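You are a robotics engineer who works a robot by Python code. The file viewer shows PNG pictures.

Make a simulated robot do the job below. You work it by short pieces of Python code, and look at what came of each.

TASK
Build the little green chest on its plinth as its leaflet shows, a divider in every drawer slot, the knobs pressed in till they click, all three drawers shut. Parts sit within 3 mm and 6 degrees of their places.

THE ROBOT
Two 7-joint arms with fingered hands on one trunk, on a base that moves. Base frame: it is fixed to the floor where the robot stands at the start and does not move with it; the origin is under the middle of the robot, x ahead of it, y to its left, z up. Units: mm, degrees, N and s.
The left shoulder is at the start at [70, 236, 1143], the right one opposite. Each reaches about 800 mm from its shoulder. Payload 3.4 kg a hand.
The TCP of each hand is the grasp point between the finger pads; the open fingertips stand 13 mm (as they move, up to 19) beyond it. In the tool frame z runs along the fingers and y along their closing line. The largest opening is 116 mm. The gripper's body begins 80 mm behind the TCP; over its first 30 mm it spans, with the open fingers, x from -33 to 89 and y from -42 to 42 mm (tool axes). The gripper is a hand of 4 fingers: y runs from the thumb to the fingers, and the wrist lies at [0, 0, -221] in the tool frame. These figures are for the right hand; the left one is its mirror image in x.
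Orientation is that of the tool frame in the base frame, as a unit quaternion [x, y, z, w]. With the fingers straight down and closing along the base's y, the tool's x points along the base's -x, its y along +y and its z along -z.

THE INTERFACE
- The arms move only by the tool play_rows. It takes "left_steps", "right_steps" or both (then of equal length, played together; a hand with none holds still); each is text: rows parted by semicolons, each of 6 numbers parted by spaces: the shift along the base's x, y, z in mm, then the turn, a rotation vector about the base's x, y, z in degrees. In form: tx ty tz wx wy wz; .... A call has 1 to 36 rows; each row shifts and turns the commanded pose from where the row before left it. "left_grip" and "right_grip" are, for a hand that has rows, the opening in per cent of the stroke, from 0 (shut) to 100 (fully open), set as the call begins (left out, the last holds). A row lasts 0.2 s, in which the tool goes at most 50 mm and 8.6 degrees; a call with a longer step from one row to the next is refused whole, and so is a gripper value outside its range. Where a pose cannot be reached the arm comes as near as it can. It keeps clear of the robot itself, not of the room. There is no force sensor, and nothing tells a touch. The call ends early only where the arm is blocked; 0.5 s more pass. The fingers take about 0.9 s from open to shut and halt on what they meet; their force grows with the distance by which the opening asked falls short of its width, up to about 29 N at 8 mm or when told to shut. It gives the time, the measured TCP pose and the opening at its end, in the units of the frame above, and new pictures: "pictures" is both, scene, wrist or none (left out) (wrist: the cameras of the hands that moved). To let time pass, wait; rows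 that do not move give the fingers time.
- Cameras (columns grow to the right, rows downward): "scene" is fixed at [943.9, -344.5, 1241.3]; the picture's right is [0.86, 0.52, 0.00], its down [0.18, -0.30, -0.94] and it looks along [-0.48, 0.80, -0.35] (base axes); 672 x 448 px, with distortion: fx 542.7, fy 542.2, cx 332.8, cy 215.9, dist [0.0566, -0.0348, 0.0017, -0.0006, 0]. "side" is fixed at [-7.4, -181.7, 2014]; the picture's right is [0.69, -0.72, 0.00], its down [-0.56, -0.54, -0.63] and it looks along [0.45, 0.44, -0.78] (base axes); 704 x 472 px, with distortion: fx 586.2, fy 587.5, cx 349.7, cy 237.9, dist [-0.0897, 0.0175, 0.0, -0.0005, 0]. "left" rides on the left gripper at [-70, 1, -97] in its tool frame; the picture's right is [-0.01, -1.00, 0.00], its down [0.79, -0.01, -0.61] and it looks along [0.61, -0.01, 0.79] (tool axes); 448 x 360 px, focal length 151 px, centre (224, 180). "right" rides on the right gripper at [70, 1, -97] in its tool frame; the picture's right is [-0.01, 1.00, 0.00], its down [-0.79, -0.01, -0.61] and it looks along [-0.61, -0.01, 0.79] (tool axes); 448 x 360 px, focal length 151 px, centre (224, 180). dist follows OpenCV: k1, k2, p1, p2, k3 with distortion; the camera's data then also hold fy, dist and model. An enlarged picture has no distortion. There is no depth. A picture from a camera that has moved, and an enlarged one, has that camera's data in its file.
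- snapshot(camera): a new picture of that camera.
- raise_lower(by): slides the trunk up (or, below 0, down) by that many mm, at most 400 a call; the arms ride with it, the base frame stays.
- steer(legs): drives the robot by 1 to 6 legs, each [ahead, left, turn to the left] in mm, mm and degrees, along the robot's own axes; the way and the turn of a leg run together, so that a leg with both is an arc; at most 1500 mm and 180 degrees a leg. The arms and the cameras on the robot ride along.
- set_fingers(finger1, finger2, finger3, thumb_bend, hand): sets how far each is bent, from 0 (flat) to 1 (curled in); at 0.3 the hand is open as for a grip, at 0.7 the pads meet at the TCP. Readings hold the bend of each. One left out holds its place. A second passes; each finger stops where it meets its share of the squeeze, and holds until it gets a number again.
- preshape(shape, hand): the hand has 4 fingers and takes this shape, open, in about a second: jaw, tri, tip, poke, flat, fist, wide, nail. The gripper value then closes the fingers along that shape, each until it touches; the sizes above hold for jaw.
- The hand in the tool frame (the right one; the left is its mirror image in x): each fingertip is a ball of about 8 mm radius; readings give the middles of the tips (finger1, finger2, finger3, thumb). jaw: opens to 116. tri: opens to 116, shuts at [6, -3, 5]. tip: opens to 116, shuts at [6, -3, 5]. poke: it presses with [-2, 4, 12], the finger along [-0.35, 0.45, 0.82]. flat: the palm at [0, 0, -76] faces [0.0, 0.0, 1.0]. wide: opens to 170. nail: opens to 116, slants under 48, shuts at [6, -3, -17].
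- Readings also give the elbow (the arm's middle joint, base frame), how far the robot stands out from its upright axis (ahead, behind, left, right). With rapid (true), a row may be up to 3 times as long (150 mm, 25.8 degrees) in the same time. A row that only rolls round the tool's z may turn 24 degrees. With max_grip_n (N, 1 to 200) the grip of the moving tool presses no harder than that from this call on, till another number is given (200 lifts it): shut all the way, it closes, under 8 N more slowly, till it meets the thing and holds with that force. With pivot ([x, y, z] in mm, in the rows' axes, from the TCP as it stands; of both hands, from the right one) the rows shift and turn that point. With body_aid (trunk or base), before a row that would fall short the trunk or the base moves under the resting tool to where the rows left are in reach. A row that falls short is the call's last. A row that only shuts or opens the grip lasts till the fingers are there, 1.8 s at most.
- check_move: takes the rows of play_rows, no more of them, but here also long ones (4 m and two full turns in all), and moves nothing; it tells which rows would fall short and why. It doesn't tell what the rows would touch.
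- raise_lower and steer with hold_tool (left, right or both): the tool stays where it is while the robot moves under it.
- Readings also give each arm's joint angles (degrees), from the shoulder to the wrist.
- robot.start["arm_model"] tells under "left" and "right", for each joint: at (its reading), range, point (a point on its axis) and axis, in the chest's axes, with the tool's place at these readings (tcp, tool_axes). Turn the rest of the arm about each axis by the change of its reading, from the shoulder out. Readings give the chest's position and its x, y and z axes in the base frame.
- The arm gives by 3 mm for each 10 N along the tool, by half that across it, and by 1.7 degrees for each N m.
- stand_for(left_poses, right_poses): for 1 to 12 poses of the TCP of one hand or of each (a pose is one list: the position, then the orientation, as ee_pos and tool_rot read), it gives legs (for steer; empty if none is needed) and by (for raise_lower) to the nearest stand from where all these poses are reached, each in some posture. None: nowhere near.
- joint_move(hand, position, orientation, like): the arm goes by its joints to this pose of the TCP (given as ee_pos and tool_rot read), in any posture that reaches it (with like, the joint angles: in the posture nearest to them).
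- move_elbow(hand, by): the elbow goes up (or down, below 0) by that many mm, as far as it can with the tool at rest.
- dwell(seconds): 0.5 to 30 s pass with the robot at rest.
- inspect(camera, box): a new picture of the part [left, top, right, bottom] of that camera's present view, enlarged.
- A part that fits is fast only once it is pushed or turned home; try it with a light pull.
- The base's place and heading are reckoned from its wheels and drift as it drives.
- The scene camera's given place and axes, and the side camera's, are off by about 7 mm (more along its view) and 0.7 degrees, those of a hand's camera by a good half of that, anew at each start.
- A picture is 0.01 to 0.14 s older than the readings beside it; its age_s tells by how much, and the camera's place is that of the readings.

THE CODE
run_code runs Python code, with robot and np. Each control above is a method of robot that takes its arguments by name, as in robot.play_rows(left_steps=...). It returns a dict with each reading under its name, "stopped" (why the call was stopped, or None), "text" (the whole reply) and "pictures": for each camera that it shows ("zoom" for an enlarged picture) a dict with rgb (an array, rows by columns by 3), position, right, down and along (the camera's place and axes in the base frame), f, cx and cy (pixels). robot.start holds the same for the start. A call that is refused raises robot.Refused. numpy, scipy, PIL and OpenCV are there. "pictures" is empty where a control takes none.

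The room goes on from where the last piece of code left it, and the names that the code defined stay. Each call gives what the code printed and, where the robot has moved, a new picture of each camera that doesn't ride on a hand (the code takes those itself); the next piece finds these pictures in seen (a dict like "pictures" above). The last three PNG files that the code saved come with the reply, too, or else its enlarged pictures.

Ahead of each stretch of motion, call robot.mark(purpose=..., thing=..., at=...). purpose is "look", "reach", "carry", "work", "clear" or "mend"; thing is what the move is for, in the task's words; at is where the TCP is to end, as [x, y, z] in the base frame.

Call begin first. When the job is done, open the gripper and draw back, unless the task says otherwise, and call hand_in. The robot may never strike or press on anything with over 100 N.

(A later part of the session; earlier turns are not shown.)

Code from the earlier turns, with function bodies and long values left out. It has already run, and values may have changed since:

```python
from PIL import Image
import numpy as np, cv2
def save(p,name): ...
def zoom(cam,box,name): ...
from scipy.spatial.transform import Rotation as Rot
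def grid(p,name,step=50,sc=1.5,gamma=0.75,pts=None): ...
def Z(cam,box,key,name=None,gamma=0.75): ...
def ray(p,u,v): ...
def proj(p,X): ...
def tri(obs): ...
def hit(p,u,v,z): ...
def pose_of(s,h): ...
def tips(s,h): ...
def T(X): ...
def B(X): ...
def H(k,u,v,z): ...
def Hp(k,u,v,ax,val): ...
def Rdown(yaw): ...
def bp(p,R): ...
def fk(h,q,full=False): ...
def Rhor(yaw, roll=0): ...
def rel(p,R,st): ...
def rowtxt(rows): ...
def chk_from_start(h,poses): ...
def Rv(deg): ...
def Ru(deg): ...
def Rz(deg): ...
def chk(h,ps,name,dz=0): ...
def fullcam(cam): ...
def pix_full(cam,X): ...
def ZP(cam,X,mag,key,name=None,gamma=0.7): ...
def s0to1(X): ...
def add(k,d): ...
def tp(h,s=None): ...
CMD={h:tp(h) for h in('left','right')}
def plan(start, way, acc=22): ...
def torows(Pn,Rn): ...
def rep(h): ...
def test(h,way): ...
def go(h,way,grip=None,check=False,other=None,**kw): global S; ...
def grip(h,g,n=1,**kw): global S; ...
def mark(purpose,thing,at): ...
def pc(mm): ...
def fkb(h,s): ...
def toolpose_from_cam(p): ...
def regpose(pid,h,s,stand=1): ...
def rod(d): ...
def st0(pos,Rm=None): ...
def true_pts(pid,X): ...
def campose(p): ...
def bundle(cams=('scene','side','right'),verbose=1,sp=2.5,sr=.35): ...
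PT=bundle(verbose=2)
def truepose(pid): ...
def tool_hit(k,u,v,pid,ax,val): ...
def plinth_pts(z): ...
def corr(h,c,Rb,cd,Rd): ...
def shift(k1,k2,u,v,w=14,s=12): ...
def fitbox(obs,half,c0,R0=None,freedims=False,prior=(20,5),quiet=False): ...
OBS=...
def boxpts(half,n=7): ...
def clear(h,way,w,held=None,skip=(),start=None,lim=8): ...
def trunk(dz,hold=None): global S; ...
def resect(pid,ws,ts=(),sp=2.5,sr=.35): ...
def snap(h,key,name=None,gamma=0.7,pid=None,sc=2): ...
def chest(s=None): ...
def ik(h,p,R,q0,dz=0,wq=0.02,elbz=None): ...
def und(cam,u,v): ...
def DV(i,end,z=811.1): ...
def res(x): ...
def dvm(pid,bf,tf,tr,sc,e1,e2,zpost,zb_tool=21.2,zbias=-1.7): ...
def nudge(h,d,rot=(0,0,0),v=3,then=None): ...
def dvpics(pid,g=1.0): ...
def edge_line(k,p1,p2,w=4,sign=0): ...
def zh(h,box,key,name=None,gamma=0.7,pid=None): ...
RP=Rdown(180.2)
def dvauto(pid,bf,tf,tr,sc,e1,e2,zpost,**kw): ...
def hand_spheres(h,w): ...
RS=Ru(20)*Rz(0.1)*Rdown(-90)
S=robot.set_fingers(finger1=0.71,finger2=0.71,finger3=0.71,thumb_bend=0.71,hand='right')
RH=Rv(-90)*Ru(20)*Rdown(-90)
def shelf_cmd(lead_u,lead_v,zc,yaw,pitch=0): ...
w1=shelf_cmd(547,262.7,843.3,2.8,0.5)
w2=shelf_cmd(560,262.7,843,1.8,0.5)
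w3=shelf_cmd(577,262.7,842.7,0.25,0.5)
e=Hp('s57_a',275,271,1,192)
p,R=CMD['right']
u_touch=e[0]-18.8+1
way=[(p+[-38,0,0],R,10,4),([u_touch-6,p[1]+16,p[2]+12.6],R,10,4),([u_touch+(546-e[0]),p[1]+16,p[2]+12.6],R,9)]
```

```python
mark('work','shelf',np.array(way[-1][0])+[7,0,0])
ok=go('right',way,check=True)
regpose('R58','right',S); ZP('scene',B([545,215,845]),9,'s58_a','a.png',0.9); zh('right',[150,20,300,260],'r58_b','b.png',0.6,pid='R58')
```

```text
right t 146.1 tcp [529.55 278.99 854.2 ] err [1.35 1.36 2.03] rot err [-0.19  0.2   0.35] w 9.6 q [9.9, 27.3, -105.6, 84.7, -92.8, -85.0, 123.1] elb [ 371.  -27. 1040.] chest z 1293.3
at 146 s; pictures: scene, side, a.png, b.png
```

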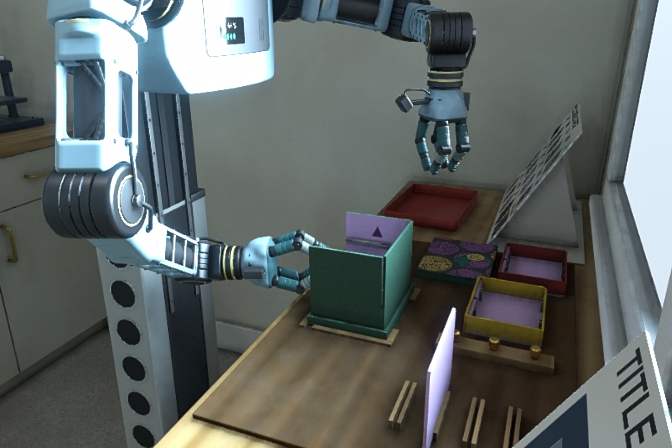

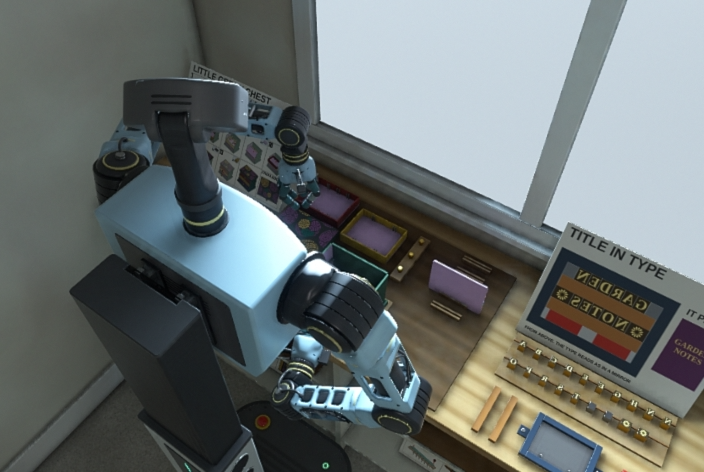

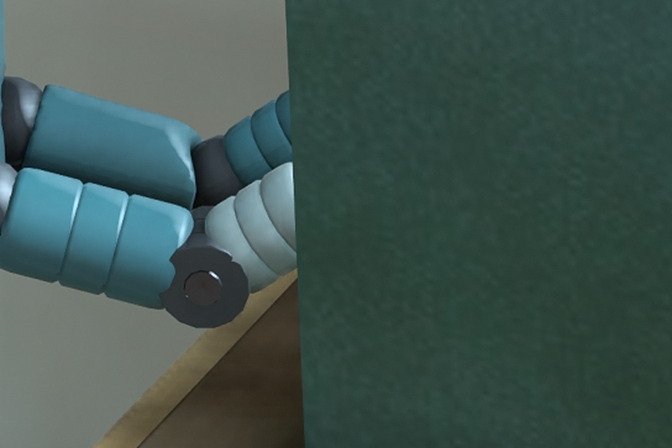

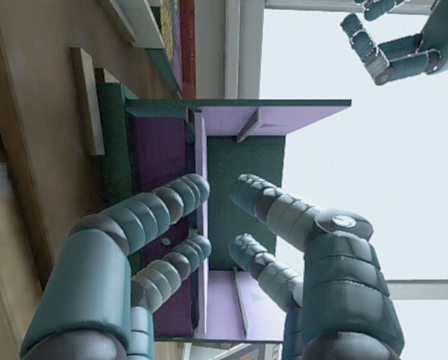

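```python
zh('right',[180,70,245,122],'r58_c','a.png',0.55,pid='R58'); zh('right',[180,215,255,260],'r58_d','b.png',0.55,pid='R58'); ZP('scene',B([610,263,900]),4,'s58_b','c.png',0.7)
```

```text
at 146 s; pictures: a.png, b.png, c.png
```

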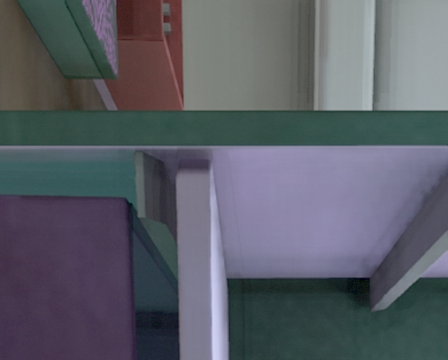

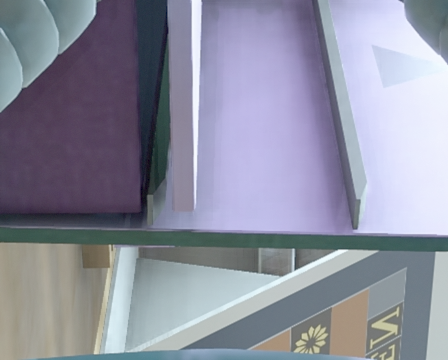

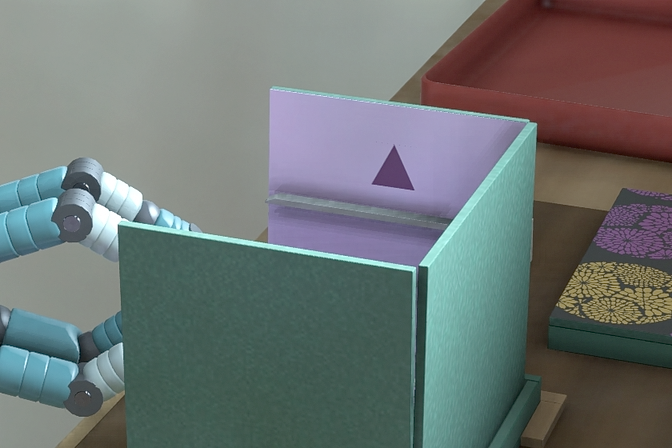

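```python
def bear(k,u,v):
    o,d=ray(k,u,v); d=T(d); return d[1]/d[0], T(o)
def front_u(left,right,length,cam):
    tl,tr_=bear(*left)[0],bear(*right)[0]; du=length/(tl-tr_); return cam[0]+du, cam[1]+du*(tl+tr_)/2
def cam_from(left,right,vl,vr,u=551.7):
    tl,tr_=bear(*left)[0],bear(*right)[0]; du=(vl-vr)/(tl-tr_); return np.array([u-du,vl-du*tl])
cam=cam_from(('r58_c',193,146),('r58_d',183,229),338.3,187.5); print(cam,bear('r58_c',193,146)[1])
print('shelf',front_u(('r58_c',193,167),('r58_d',183,209),141,cam),'drawer',front_u(('r58_c',100,197),('r58_d',120,213),143.8,cam))
print('L top',Hp('s58_b',271,89,2,924.5),'R top',Hp('s58_b',118,224,2,924.5))
print('shelf z',Hp('r58_c',177,200,0,550),Hp('r58_c',210,200,0,550),'drawer top',Hp('r58_c',131,210,0,554.7),'runner',Hp('r58_c',136,180,0,551.7),Hp('r58_c',146,180,0,551.7))
```

```text
[414.15 307.04] [415.02 308.08 852.04]
shelf (np.float64(548.6707741846819), np.float64(264.98609044328566)) drawer (np.float64(553.8962148407162), np.float64(261.31060415370155))
L top [551.94 340.69 924.5 ] R top [551.65 180.4  924.5 ]
shelf z [550.   333.19 841.5 ] [550.   333.25 845.31] drawer top [554.7  332.89 835.61] runner [551.7  335.51 836.67] [551.7  335.53 837.83]
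at 146 s; pictures: none, as the robot has not moved
```

```python
nudge('right',[4.2,-0.5,0],v=3)
regpose('R59','right',S); zh('right',[180,65,245,117],'r59_c','a.png',0.55,pid='R59'); zh('right',[180,217,255,262],'r59_d','b.png',0.55,pid='R59'); ZP('scene',B([610,263,900]),4,'s59_b','c.png',0.7)
```

```text
right t 146.9 tcp [532.68 277.06 853.7 ] err [ 0.28 -0.07  1.53] rot err [-0.19  0.2   0.35] w 9.6 q [10.2, 27.4, -105.4, 84.8, -92.6, -84.6, 123.3] elb [ 372.  -29. 1041.] chest z 1293.3
at 147 s; pictures: scene, side, a.png, b.png, c.png
```

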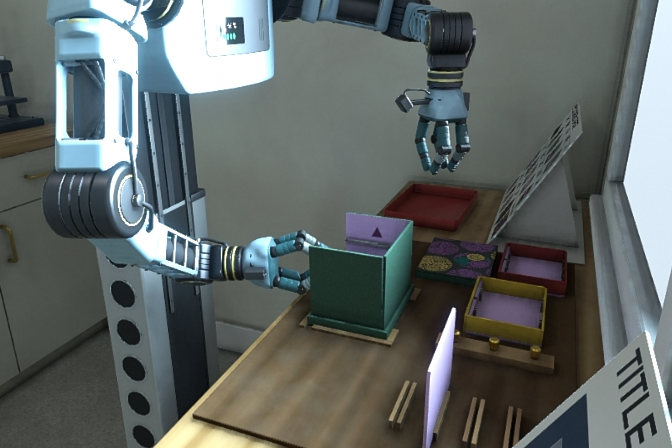

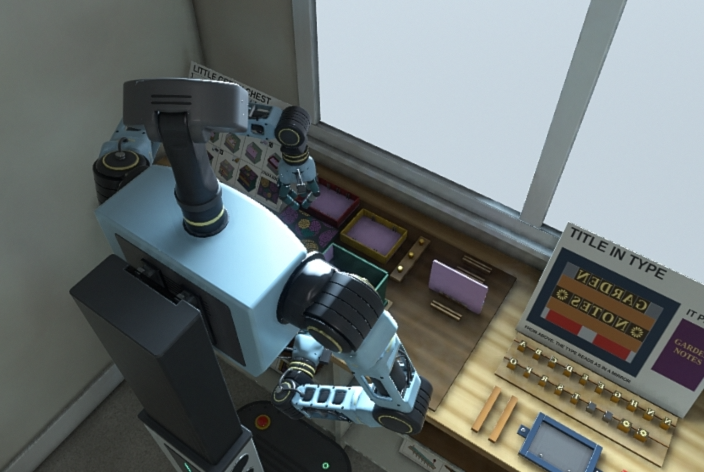

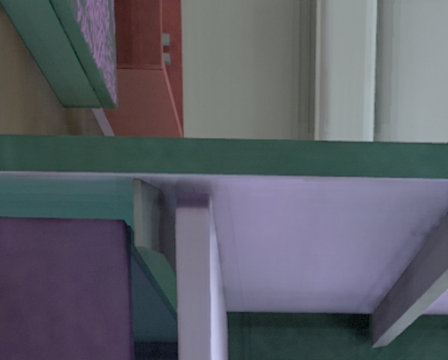

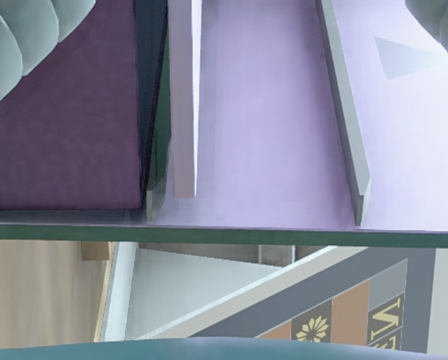

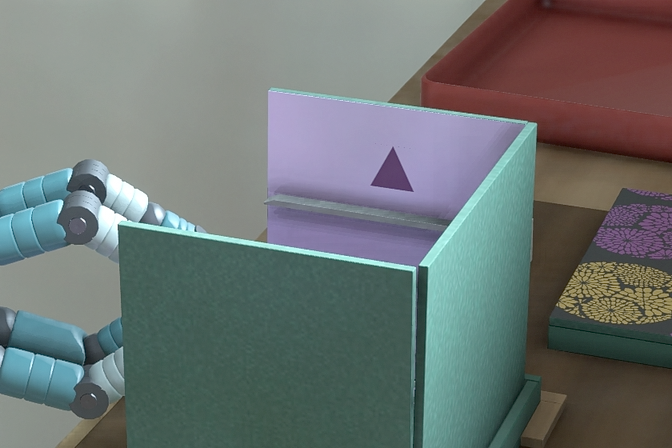

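```python
cam=cam_from(('r59_c',193,175),('r59_d',185,226),337.7,187.5); print(cam)
print('shelf',front_u(('r59_c',193,208),('r59_d',185,197),141,cam),'drawer',front_u(('r59_c',100,219),('r59_d',120,209),143.8,cam))
OBS['purple']=([553,190,803.7],[667.6,337,841.7])
p,R=CMD['right']
way=[(p+[-25,-3,3],R,15,10),([480,130,880],RH,48,40),([520,50,950],Rv(-55)*RS,48,40),([620,35,1060],RS,48)]
clear('right',way,10,lim=12)
mark('clear','shelf',[620,35,1060])
ok=go('right',way,check=True)
if ok:
    mark('reach','yellow drawer',[836,330,808])
    trunk(-120)
    S=robot.preshape(shape='wide',hand='left')
    RY=Rdown(270.0)
    way=[([790,360,905],RY,45,30),([835.5,332,862],RY,30)]
    clear('left',way,170,lim=15)
    ok=go('left',way,grip=78,check=True,max_grip_n=200); print(S['left_fingertips'])
    regpose('L60','left',S); zh('left',[100,0,348,220],'l60_a','a.png',0.7,pid='L60'); ZP('scene',B([836,324,830]),3.5,'s60_a','b.png',0.7)
```

```text
[416.98 306.54]
shelf (np.float64(552.1704565595343), np.float64(263.9511874977143)) drawer (np.float64(553.7845875108221), np.float64(261.5558656396806))
17 rows; close: ['hand-purple 0.7 @0%']
NOT RUN: right hand would fall short: row 10, 11, 12, 13, 14, 15, 16, 17 (row 10: joint 4 at its end (1 is at the shoulder); short by 8.0 mm and 3.0 degrees; another posture of the arm reaches the last pose; with body_aid the robot looks for a place from which the rows are in reach)
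at 147 s; pictures: scene, side
```

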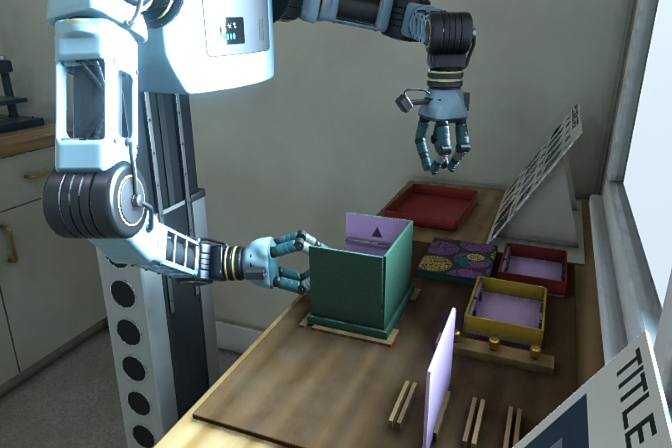

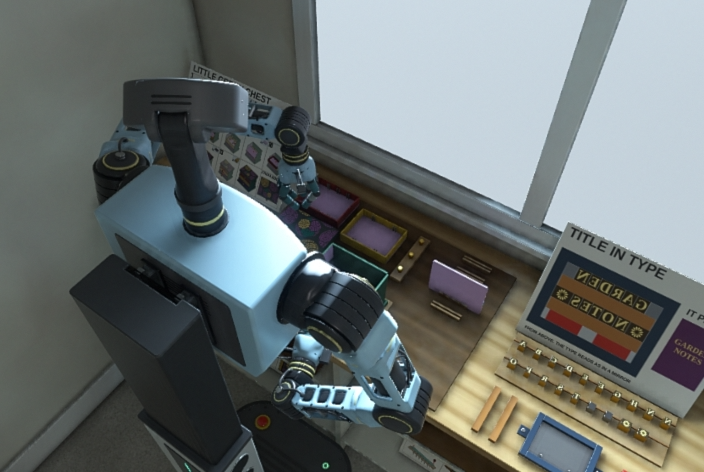

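```python
way=[(p+[-25,-3,3],R,15,10),([490,130,890],RH,48,40),([500,20,975],Rv(-80)*RS,48)]
clear('right',way,10,lim=12)
ok=go('right',way,check=True)
if ok:
    mark('reach','yellow drawer',[836,330,808])
    trunk(-120)
    S=robot.preshape(shape='wide',hand='left')
    RY=Rdown(270.0)
    way=[([790,360,905],RY,45,30),([835.5,332,862],RY,30)]
    clear('left',way,170,lim=15)
    ok=go('left',way,grip=78,check=True,max_grip_n=200); print(S['left_fingertips'])
    regpose('L60','left',S); zh('left',[100,0,348,220],'l60_a','a.png',0.7,pid='L60'); ZP('scene',B([836,324,830]),3.5,'s60_a','b.png',0.7)
```

```text
9 rows; close: ['hand-purple 0.7 @0%']
right t 149.5 tcp [500.33  19.5  976.5 ] err [ 0.33 -0.5   1.5 ] rot err [-0.29 -0.04  0.31] w 9.8 q [18.3, 93.2, -115.8, 126.9, -106.6, -76.2, 148.0] elb [ 325. -202. 1278.] chest z 1291.9 
left t 151.5 tcp [689.14 448.53 880.3 ] err [-0.86 -1.47  0.3 ] rot err [ 0.04 -0.11 -0.04] w 8.0 q [77.2, 44.0, -88.1, 110.7, 78.8, -86.6, 21.5] elb [ 539.  718. 1127.] chest z 1172.2 
right t 151.5 tcp [501.   19.9 857.1] err [ 1.  -0.1  2.1] rot err [-0.29 -0.04  0.31] w 9.8 q [19.7, 93.7, -117.1, 127.4, -106.6, -75.9, 148.0] elb [ 325. -205. 1162.] chest z 1172.2 
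9 rows; close: ['hand-back 12.5 @67%']
left t 154.8 tcp [834.22 332.66 860.7 ] err [-1.28  0.66 -1.3 ] rot err [ 0.01  0.16 -0.06] w 131.0 q [77.2, 1.4, -83.9, 46.4, 77.0, -85.4, 44.4] elb [ 598.  525. 1117.] chest z 1171.3 
[[-18.6, 74.5, 0.1], [18.8, 73.7, 0.4], [19.4, -74.2, -0.2], [-18.9, -74.2, 0.2]]
at 155 s; pictures: scene, side, a.png, b.png
```

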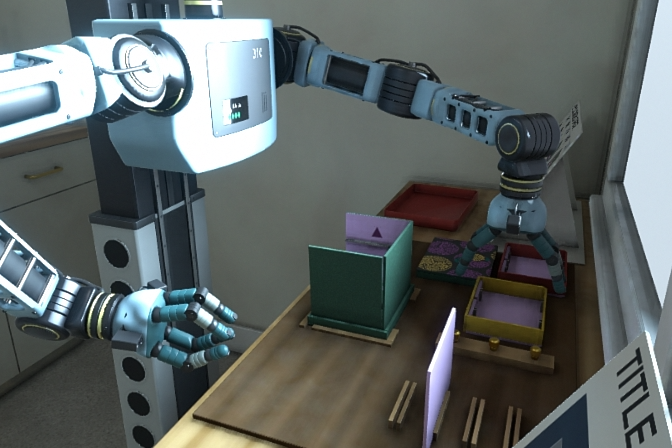

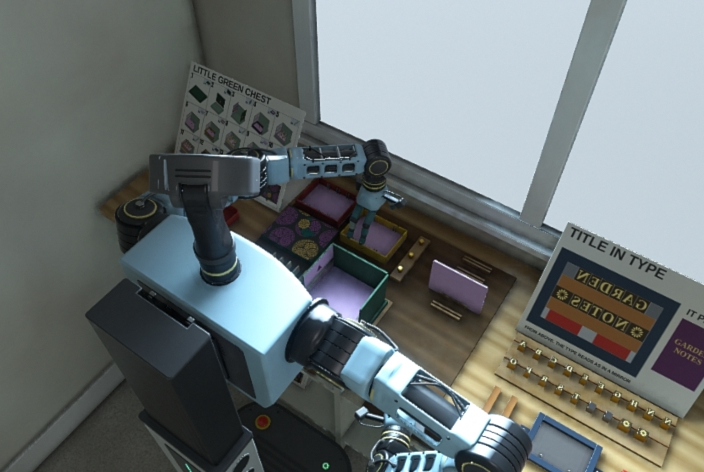

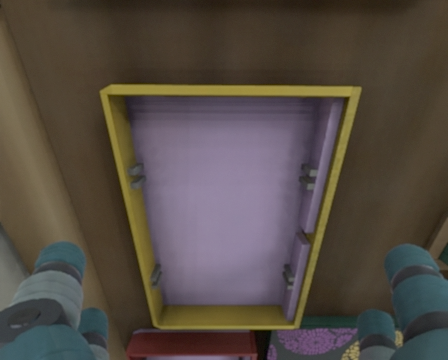

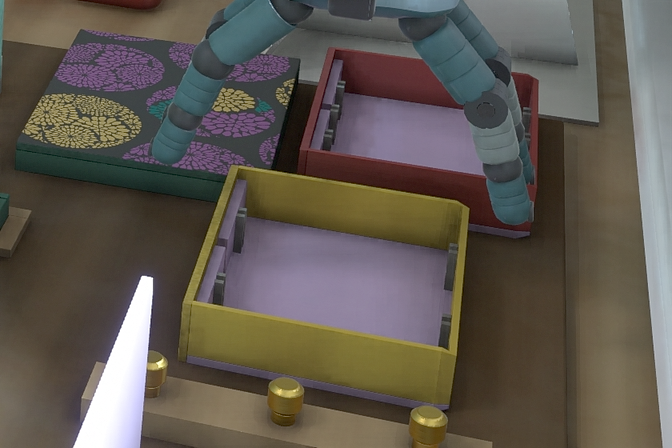

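```python
resect('L60',[('l60_a',361,87,PT['yelFR']),('l60_a',299,329,PT['yelFL'])],[('s60_a',171,147,2),('s60_a',512,205,0)],1.5,.25)
print('slots',H('l60_a',308,177,809.6),H('l60_a',290,275,809.6),H('l60_a',136,176,809.6),H('l60_a',156,275,809.6))
ok=go('left',[([837.3,332,835],RY,20,8),([837.3,332,808.5],RY,15)],grip=74)
grip('left',0,max_grip_n=16)
regpose('L61','left',S); zh('left',[80,0,368,240],'l61_a','a.png',0.7,pid='L61')
p,R=CMD['left']; heldY=(np.array([835.6,323.9,801.4]),Rot.identity(),(56.6,72,15))
OBS.pop('yellow'); RY2=Rdown(270.25)
way=[(p+[0,0,25],R,20,10),([790,325,975],RY2,48,30),([500,275,975],RY2,48,25),([468,272,930],RY2,40,15),([470,272,875],RY2,30,10),([488,271.8,866.5],RY2,15)]
clear('left',way,113,held=heldY,lim=12); test('left',way+[([585,271.8,864],RY2,20)])
```

```text
L60 [-0.58 -0.91 -2.78 -0.03 -0.25  0.06] [[-0.2, -0.2], [-0.7, 0.0], [4.9, -11.2], [0.7, 1.0]]
slots [792.19 288.51 809.6 ] [791.57 350.88 809.6 ] [884.95 288.6  809.6 ] [884.14 351.51 809.6 ]
left t 156.0 tcp [835.04 330.8  808.4 ] err [-2.26 -1.2  -0.1 ] rot err [ 0.09  0.07 -0.06] w 124.9 q [72.3, -2.8, -84.8, 37.6, 74.4, -79.6, 40.5] elb [ 589.  506. 1089.] chest z 1171.3 
left t 157.0 tcp [834.31 331.33 807.7 ] err [-2.99 -0.67 -0.8 ] rot err [-0.   -0.   -0.06] w 110.8 q [72.4, -2.7, -84.8, 37.7, 74.5, -79.6, 40.5] elb [ 592.  507. 1094.] chest z 1170.5 
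tips [[-18.9, 66.1, 3.7], [19.1, 65.0, 4.2], [19.1, -62.9, 4.6], [-19.2, -61.3, 4.5]] bend [0.3, 0.31, 0.32, 0.33]
16 rows; close: ['hand-mat 8.7 @0%', 'hand-purple 11.5 @100%', 'held-mat -0.1 @0%', 'held-table 6.4 @0%', 'held-sideL 9.2 @100%', 'held-runL1 11.2 @100%', 'held-runL2 9.1 @100%', 'held-purple 10.1 @100%', 'held-sideR 8.7 @100%', 'held-runR1 10.7 @100%', 'held-runR2 8.5 @100%']
21 rows
every row is in reach
at 157 s; pictures: scene, side, a.png
```

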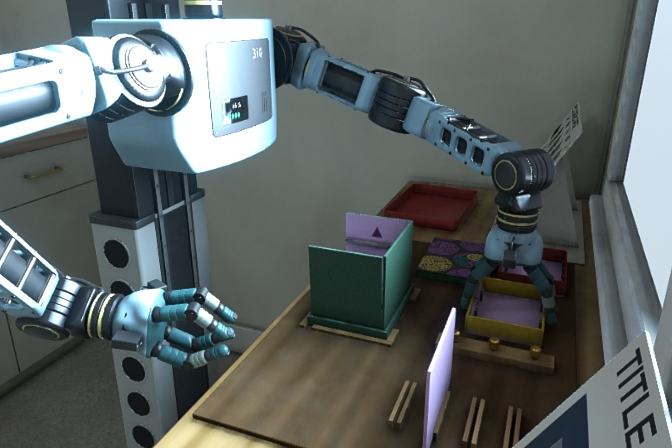

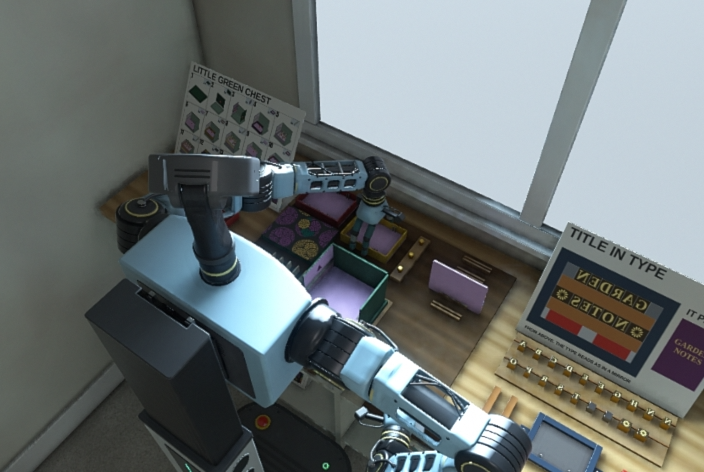

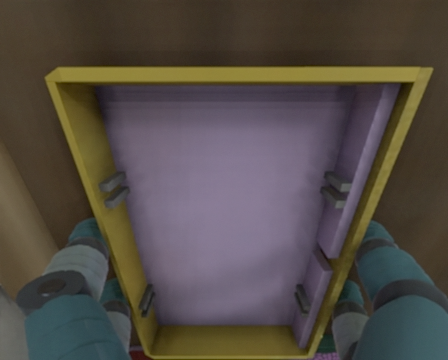

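```python
mark('carry','yellow drawer',[585,272,864])
ok=go('left',way); print(S['left_fingertips'])
regpose('L62','left',S); ZP('scene',B([500,250,860]),4.2,'s62_a','a.png',0.7); ZP('side',B([520,230,860]),7,'d62_a','b.png',0.6); zh('left',[60,0,388,260],'l62_a','c.png',0.6,pid='L62')
```

```text
left t 161.0 tcp [486.74 271.31 866.  ] err [-1.26 -0.49 -0.5 ] rot err [0.09 0.07 0.18] w 110.3 q [77.8, 7.8, -99.8, 123.4, 73.6, -87.4, 117.0] elb [ 600.  556. 1110.] chest z 1170.9 
[[-19.3, 64.3, 5.1], [18.0, 62.5, 4.7], [19.4, -61.2, 5.8], [-19.0, -59.5, 5.9]]
at 161 s; pictures: scene, side, a.png, b.png, c.png
```

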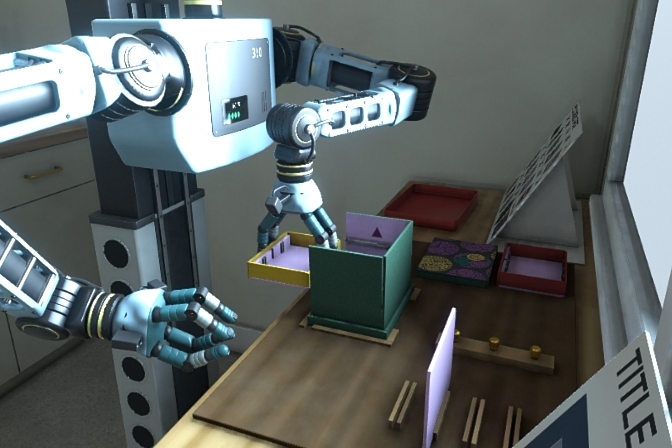

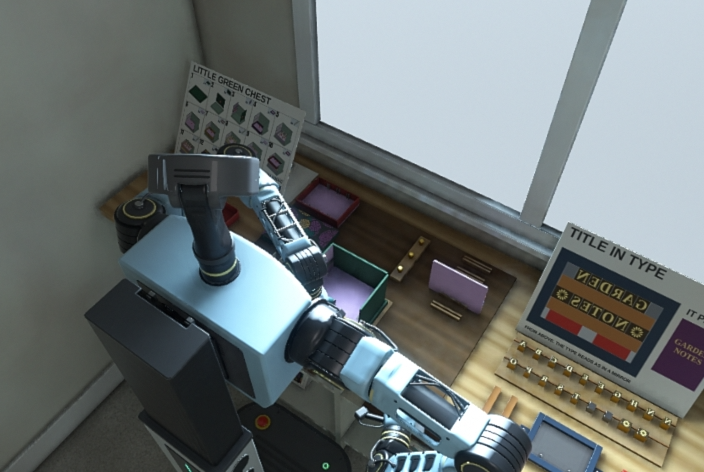

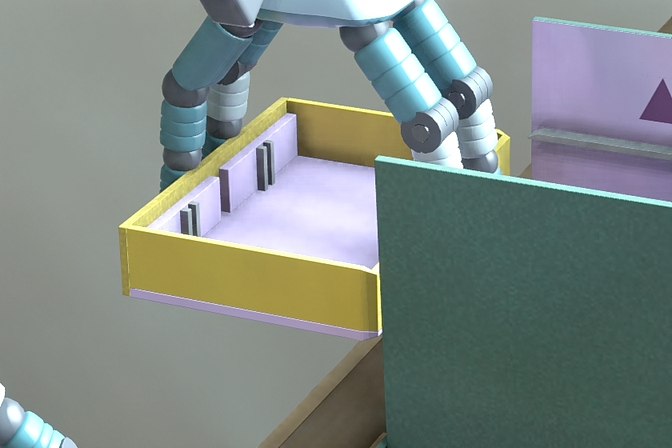

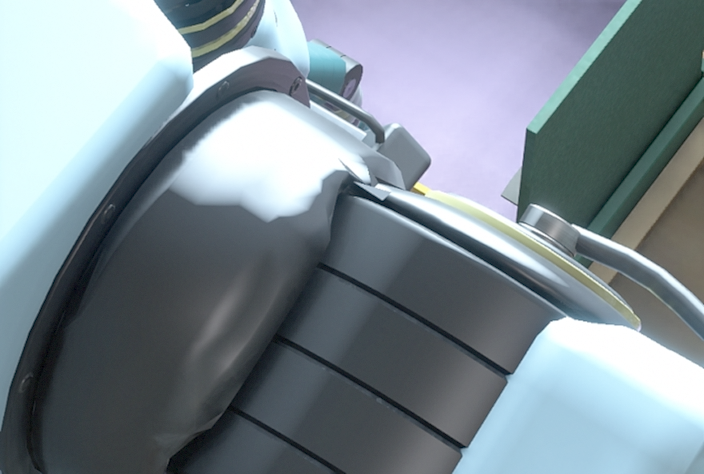

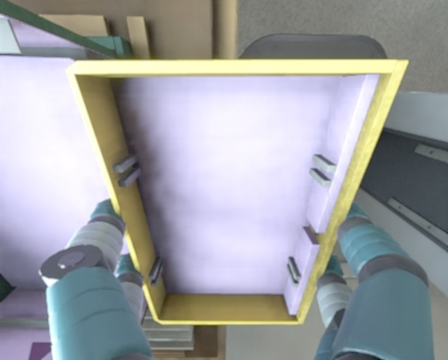

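```python
zh('left',[60,10,180,90],'l62_b','a.png',0.8,pid='L62'); ZP('scene',B([520,192,858]),9,'s62_b','b.png',0.7)
DR=np.array([56.55,71.9,15.0])
```

```text
at 161 s; pictures: a.png, b.png
```

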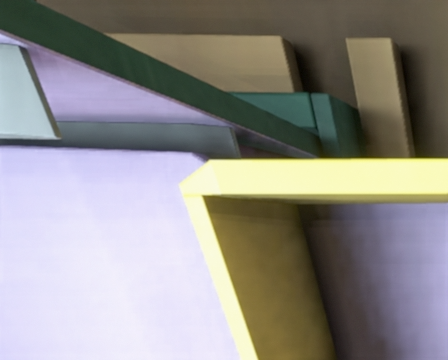

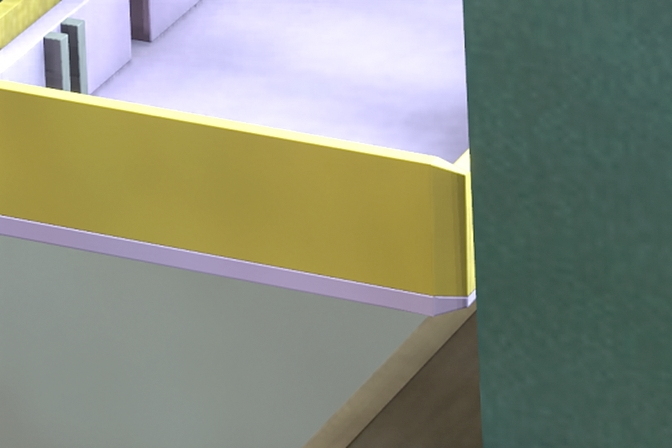

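```python
resect('L62',[('l62_b',329,93,B([547.9,178.6,803.65])),('l62_b',311,93,B([551.6,178.6,803.65]))],[],1.5,.2)
print('shelf edge',H('l62_b',5,146,841.6),H('l62_b',190,152,841.6),'runner2',H('l62_b',58,139,874.4),'wall',Hp('l62_b',10,18,0,551.7),Hp('l62_b',150,79,0,551.7))
cy,Ry,_=fitbox([('s62_a',119,228,(-1,-1,1)),('s62_a',123,295,(-1,-1,-1)),('s62_a',283,97,(-1,1,1)),('s62_a',384,112,(None,1,1)),('s62_b',432,317,(None,-1,-1)),('s62_b',0,237,(None,-1,-1)),('s62_b',430,164,(None,-1,1)),('s62_b',0,89,(None,-1,1)),
('l62_a',408,60,(-1,-1,1)),('l62_a',303,324,(-1,1,1)),('l62_b',212,159,(None,-1,1)),('l62_b',447,158,(None,-1,1)),('l62_a',165,324,(None,1,1))],DR,[487,264,858],prior=(3,2))
print([cy+Ry.apply(np.array([a,b,-1])*DR) for a in(1,-1) for b in(-1,1)])
```

```text
L62 [-0.09  2.45 -0.13  0.03  0.    0.02] [[0.3, 0.2], [-0.3, -0.1]]
shelf edge [587.3 190.7 841.6] [558.4 191.  841.6] runner2 [554.82 192.91 874.4 ] wall [551.7  184.37 878.28] [551.7  185.32 857.53]
centre [489.47 265.42 857.3 ] rot [0.46 0.15 0.84] dims [113.1 143.8  30. ] res [[-1, -1], [-1, 1], [-3, -1], [1, 0], [1, 0], [2, 0], [-1, 0], [0, 0], [-9, 0], [-1, -4], [0, 0], [0, 0], [-4, 0]]
[array([547.02, 194.48, 841.58]), array([544.92, 338.26, 842.73]), array([433.94, 192.82, 841.87]), array([431.83, 336.6 , 843.02])]
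at 161 s; pictures: none, as the robot has not moved
```

```python
p,R=corr('left',cy,Ry,[490.5,263.0,856.8],Rz(0.25)); print(p)
ok=go('left',[(p,R,4,1),(p+[24,0.1,0],R,6)])
regpose('L63','left',S); ZP('scene',B([500,250,860]),4.2,'s63_a','a.png',0.7); zh('left',[60,10,180,90],'l63_b','b.png',0.8,pid='L63')
print(shift('s62_a','s63_a',380,160,10,8),shift('s62_a','s63_a',538,20,10,8))
```

```text
[489.08 269.47 865.95]
left t 162.6 tcp [513.04 267.91 865.7 ] err [-0.04 -1.66 -0.25] rot err [0.05 0.1  0.12] w 110.3 q [78.2, 9.3, -98.9, 120.0, 74.2, -86.4, 111.6] elb [ 598.  563. 1113.] chest z 1170.9 
(array([ 0.85, -0.9 ]), np.float32(0.9293489)) (array([ 0.48, -0.15]), np.float32(0.8655026))
at 163 s; pictures: scene, side, a.png, b.png
```

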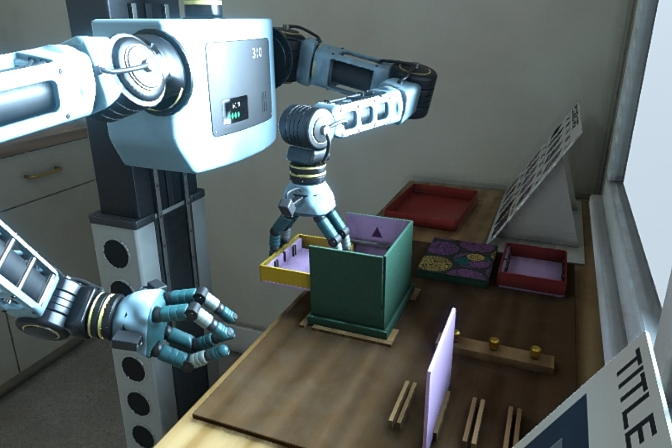

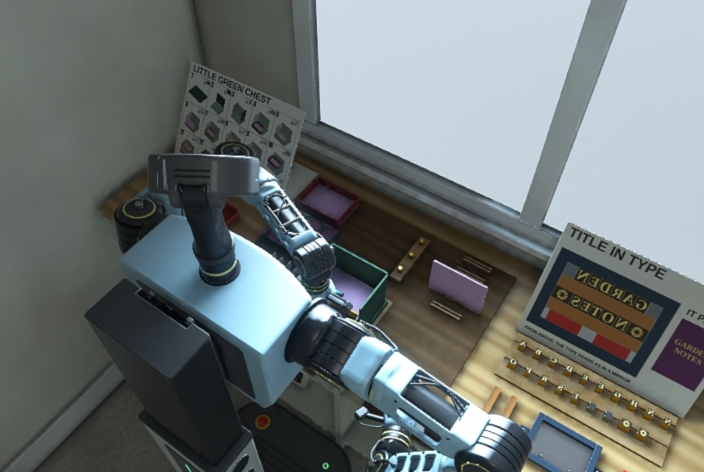

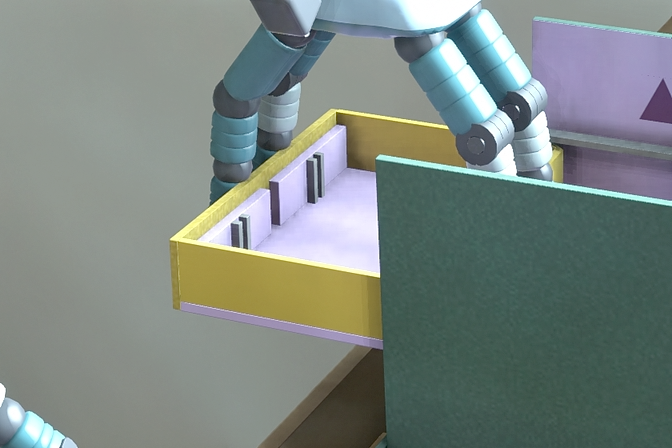

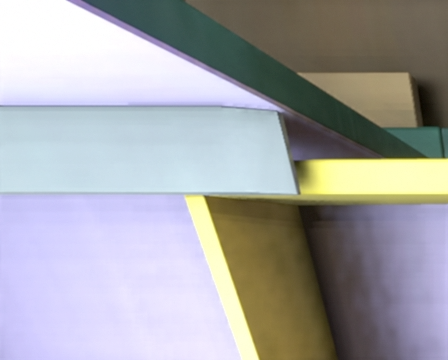

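```python
p,R=CMD['left']
ok=go('left',[(p+[70,0.5,-0.6],R,12)])
mark('clear','yellow drawer',p+[70,0,33])
grip('left',72)
regpose('L64','left',S); ZP('scene',B([550,250,870]),4.2,'s64_a','a.png',0.7)
```

```text
left t 164.3 tcp [582.3  268.22 864.9 ] err [-0.78 -1.85 -0.45] rot err [0.05 0.1  0.12] w 110.3 q [79.6, 11.3, -97.2, 109.2, 77.1, -84.5, 98.5] elb [ 599.  573. 1119.] chest z 1174.4 
left t 165.4 tcp [582.1  268.26 865.1 ] err [-0.97 -1.82 -0.25] rot err [0.05 0.1  0.12] w 121.4 q [79.6, 11.4, -97.2, 109.3, 77.1, -84.4, 98.5] elb [ 599.  572. 1122.] chest z 1174.5 
tips [[-18.3, 68.9, 3.3], [18.9, 70.3, 2.9], [19.3, -68.9, 3.5], [-19.1, -69.2, 2.8]] bend [0.27, 0.26, 0.27, 0.3]
at 165 s; pictures: scene, side, a.png
```

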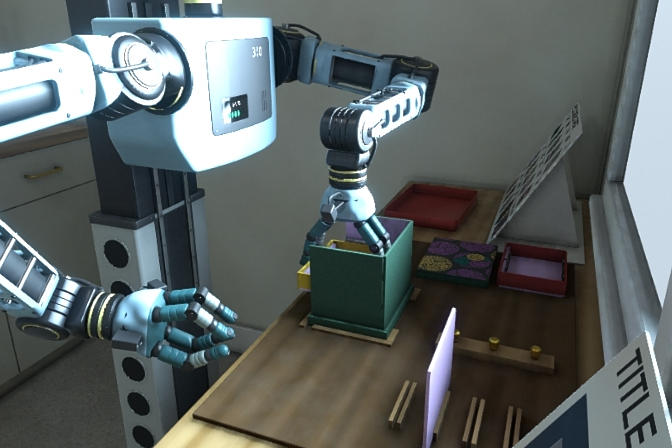

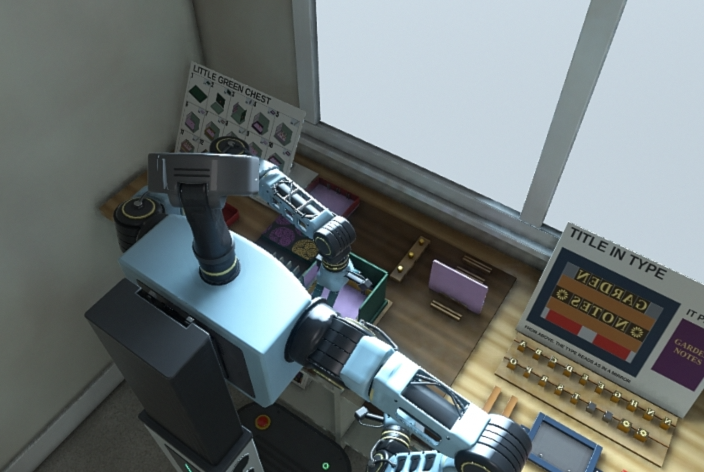

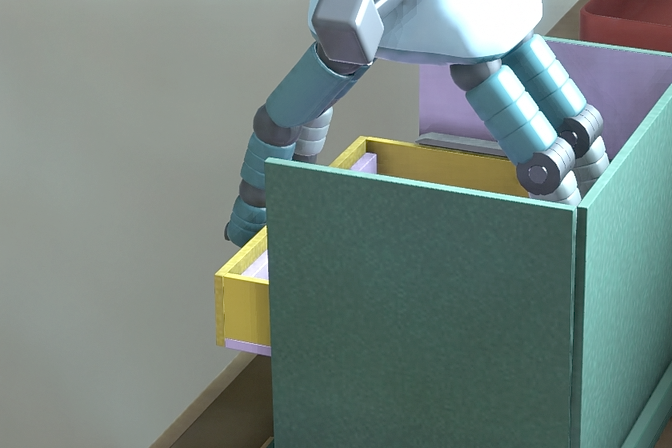

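```python
print(Hp('s64_a',215,275,1,191.3),Hp('s64_a',217,345,1,191.3))
OBS['yellowIn']=([527,191,841.6],[640.2,335.5,871.7])
p,R=CMD['left']
way=[(p+[0,0,33],R,15,8),([450,266,901],RY2,45,12),([443,264.5,866],RY2,25,8),([470,264.5,864],RY2,10)]
clear('left',way[:-1],122,lim=8)
mark('work','yellow drawer',[477,264,864])
ok=go('left',way,check=True)
if ok:
    regpose('L65','left',S); ZP('scene',B([545,200,860]),9,'s65_a','a.png',0.7); zh('left',[0,10,150,110],'l65_b','b.png',0.6,pid='L65')
```

```text
[525.68 191.3  870.21] [525.57 191.3  840.63]
8 rows; close: ['hand-back 6.3 @0%', 'hand-yellowIn 1.4 @0%']
left t 167.9 tcp [470.57 262.91 863.4 ] err [ 0.57 -1.59 -0.6 ] rot err [ 0.24 -0.1   0.11] w 121.7 q [78.1, 4.1, -101.4, 123.3, 73.3, -86.6, 120.8] elb [ 600.  539. 1112.] chest z 1174.2
at 168 s; pictures: scene, side, a.png, b.png
```

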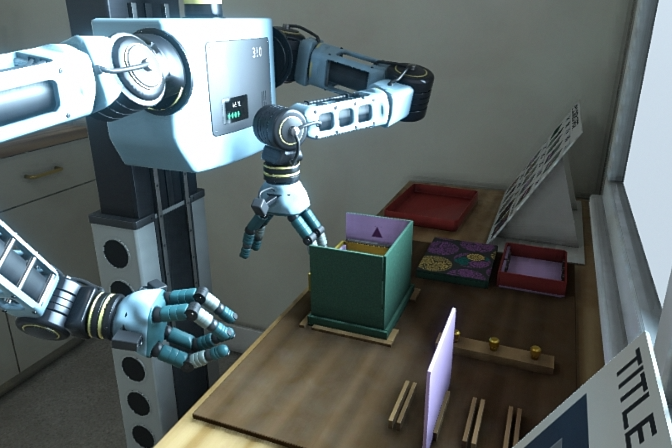

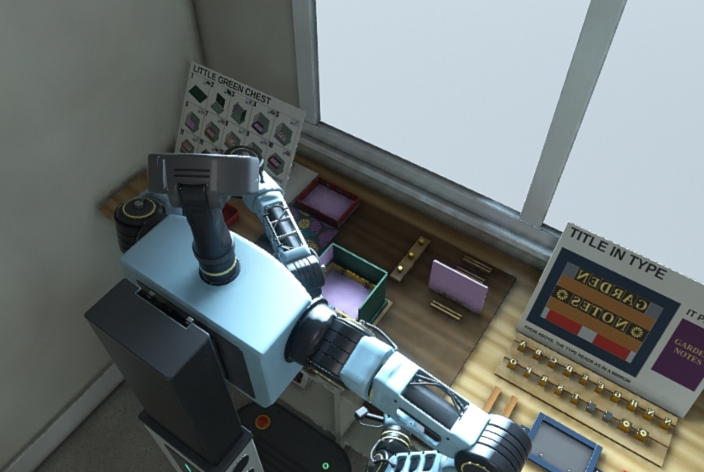

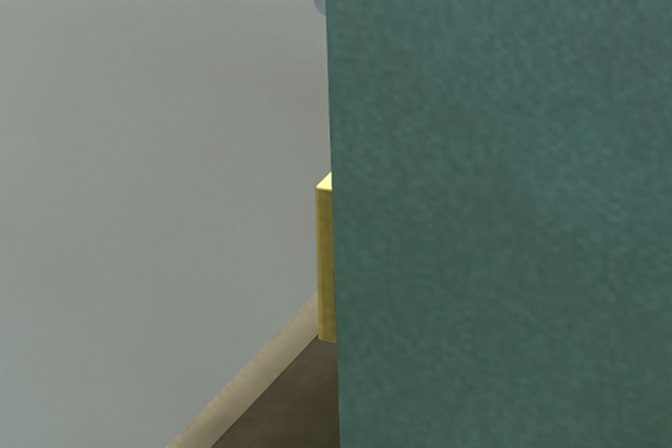

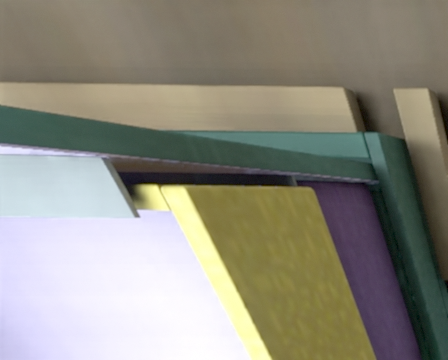

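```python
f=Hp('s65_a',316,189,1,191.3); print(f)
nudge('left',[553.2-f[0],0,0],v=4)
regpose('L66','left',S); zh('left',[0,10,150,110],'l66_b','b.png',0.6,pid='L66')
OBS['yellowIn']=([553,191,841.6],[667,335.5,871.7])
p,R=CMD['left']
way=[(p+[-12,0,2],R,12,6),(p+[-14,60,12],R,40,30),([490,450,890],Rdown(235),48,40),([580,500,875],RP,48,20),([583,501.6,827],RP,20)]
clear('left',way,122,lim=10); clear('left',way,7,lim=10)
mark('reach','divider',[583,502.7,810])
ok=go('left',way,grip=7.5/1.7,check=True,max_grip_n=200); print(S['left_fingertips'])
regpose('L67','left',S); zh('left',[170,70,290,240],'l67_a','a.png',0.6,pid='L67'); ZP('side',B([610,263,880]),6,'d67_a','c.png',0.6)
```

```text
[545.03 191.3  871.17]
left t 169.0 tcp [477.92 263.23 863.5 ] err [-0.25 -1.27 -0.5 ] rot err [ 0.24 -0.1   0.11] w 121.7 q [78.4, 4.9, -101.0, 122.6, 73.6, -86.5, 119.3] elb [ 600.  541. 1114.] chest z 1174.2 
17 rows; close: ['hand-sideL 6.4 @28%', 'hand-runL2 6.6 @27%', 'hand-purple 9.9 @0%', 'hand-dv1 4.1 @100%', 'hand-yellowIn -2.6 @0%']
17 rows; close: ['hand-dv3 7.4 @100%', 'hand-dv4 5.3 @100%']
NOT RUN: left hand would fall short: row 5, 6, 7, 8 (row 5: joint 4 at its end (1 is at the shoulder); short by 10.0 mm and 3.0 degrees; another posture of the arm reaches the last pose; with body_aid the robot looks for a place from which the rows are in reach)
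[[-18.3, 68.9, 3.3], [19.2, 68.7, 1.6], [19.3, -68.9, 3.5], [-19.1, -69.2, 2.8]]
at 169 s; pictures: scene, side, b.png, a.png, c.png
```

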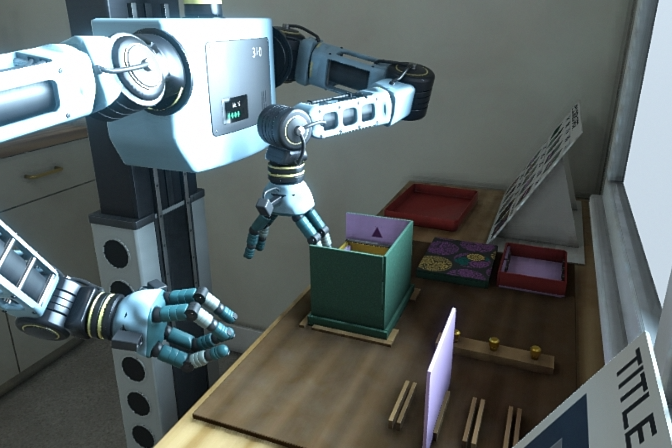

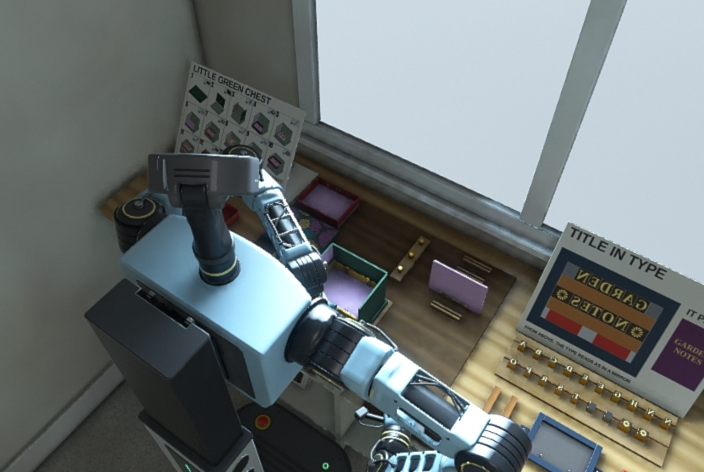

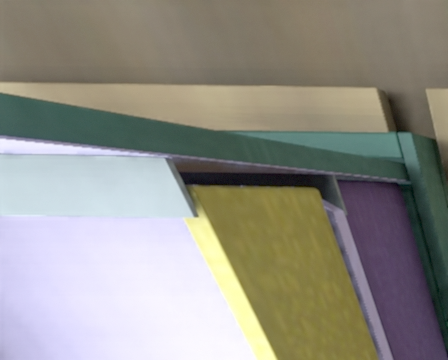

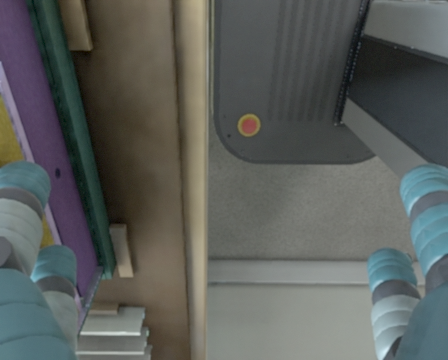

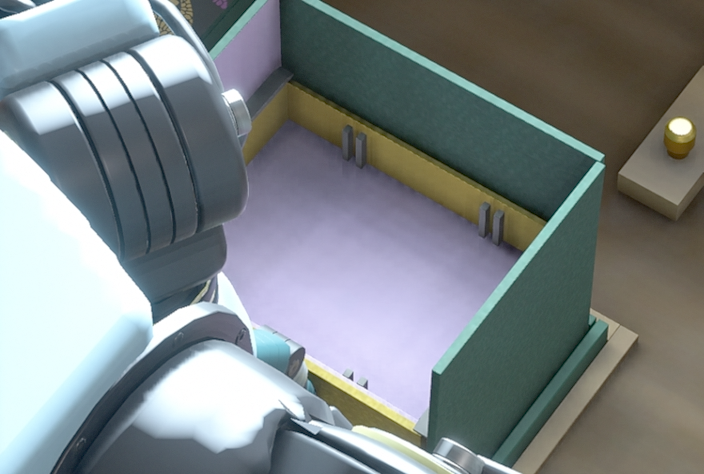

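```python
print([H('d67_a',u,v,864.9) for u,v in((348,128),(362,136),(485,206),(499,214),(349,373),(363,382))])
way=[(p+[-10,0,3],R,12,6),(p+[-8,0,80],R,40,20),([520,330,965],Rdown(235),48,30),([590,450,945],RP,48,30),([583,501.6,870],RP,40,15),([583,501.6,827],RP,20)]
clear('left',way,122,lim=10); clear('left',way,7,lim=10)
ok=go('left',way,grip=7.5/1.7,check=True,max_grip_n=200); print(S['left_fingertips'])
if ok: regpose('L67','left',S); zh('left',[170,70,290,240],'l67_a','a.png',0.6,pid='L67')
```

```text
[array([661.95, 300.96, 864.9 ]), array([661.86, 293.88, 864.9 ]), array([661.26, 232.85, 864.9 ]), array([661.18, 226.02, 864.9 ]), array([564.39, 232.82, 864.9 ]), array([564.1 , 225.97, 864.9 ])]
19 rows; close: ['hand-purple 9.9 @0%', 'hand-dv1 4.1 @100%', 'hand-yellowIn -2.6 @0%']
19 rows; close: ['hand-dv3 7.4 @100%', 'hand-dv4 5.3 @100%']
left t 173.4 tcp [580.41 501.7  826.5 ] err [-2.59  0.1  -0.5 ] rot err [-0.1   0.24 -0.21] w 7.6 q [68.8, 62.7, -96.2, 132.5, 65.7, -78.4, -17.6] elb [ 465.  777. 1120.] chest z 1178.4 
[[-19.4, 11.2, 5.5], [18.4, 10.8, 4.1], [18.7, -11.1, 4.4], [-19.1, -11.9, 5.2]]
at 173 s; pictures: scene, side, a.png
```

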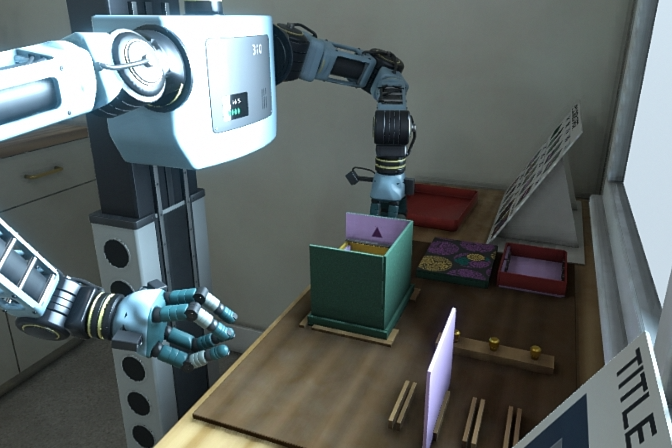

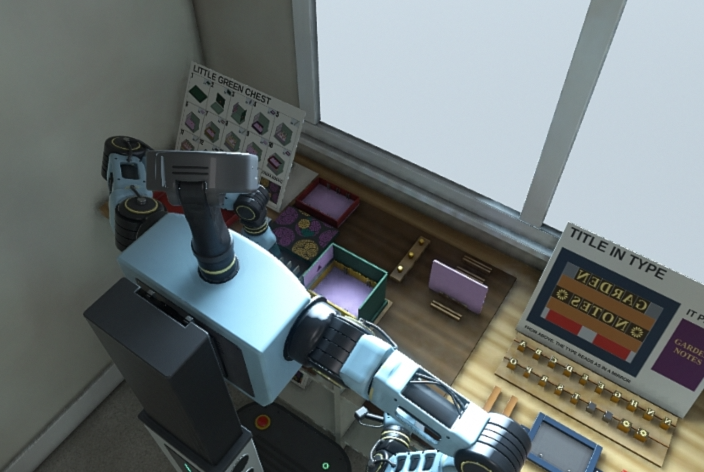

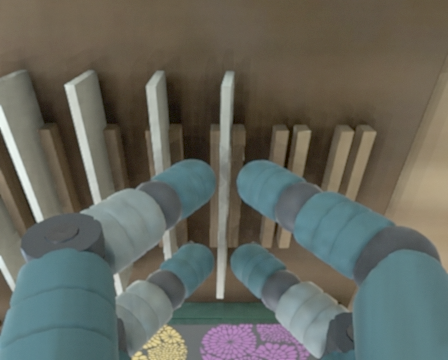

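```python
print(OBS)
a=robot.snapshot(camera='scene')['pictures']['scene']['rgb']; Image.fromarray(a).resize((1344,896),Image.LANCZOS).save('a.png')
a=robot.snapshot(camera='side')['pictures']['side']['rgb']; Image.fromarray(a).resize((1408,944),Image.LANCZOS).save('b.png')
a=robot.snapshot(camera='left')['pictures']['left']['rgb']; Image.fromarray(a).resize((896,720),Image.LANCZOS).save('c.png')
```

```text
{'mat': ([497, -60, 700], [950, 620, 786.5]), 'table': ([482, -900, 750], [985, 1100, 780]), 'plinth': ([547.5, 178.7, 786], [677.5, 347.5, 803.7]), 'back': ([666.8, 186, 792], [671.3, 342, 924.6]), 'sideL': ([551.7, 337.4, 792], [667.2, 341.6, 924.6]), 'runL1': ([551.7, 330, 834.9], [667, 338, 837.9]), 'runL2': ([551.7, 330, 873.4], [667, 338, 876.4]), 'shelf2': ([780, -24, 786], [784.3, 122.5, 900]), 'purple': ([553, 190, 803.7], [667.6, 337, 841.7]), 'red': ([808.6, 424.3, 786], [922, 570, 816.3]), 'lid': ([664, 408, 786], [794, 578, 803.3]), 'knobs': ([760, 194, 786], [897, 213, 815]), 'leaflet': ([765, 585, 780], [950, 1050, 900]), 'type': ([760, -700, 780], [960, -120, 1050]), 'dv0': ([533.4, 396.7, 786], [633.6, 400.6, 811.1]), 'dv1': ([533.4, 422.76, 786], [633.6, 426.66, 811.1]), 'dv2': ([533.4, 448.82, 786], [633.6, 452.72, 811.1]), 'dv3': ([533.4, 474.88, 786], [633.6, 478.78000000000003, 811.1]), 'dv4': ([533.4, 500.94, 786], [633.6, 504.84000000000003, 811.1]), 'sideR': ([551.7, 179, 792], [667.4, 190, 924.6]), 'runR1': ([551.7, 189, 834.9], [667, 197, 837.9]), 'runR2': ([551.7, 189, 873.4], [667, 197, 876.4]), 'leaflet2': ([805, 568, 900], [950, 1050, 1095]), 'yellowIn': ([553, 191, 841.6], [667, 335.5, 871.7])}
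at 173 s; pictures: a.png, b.png, c.png
```

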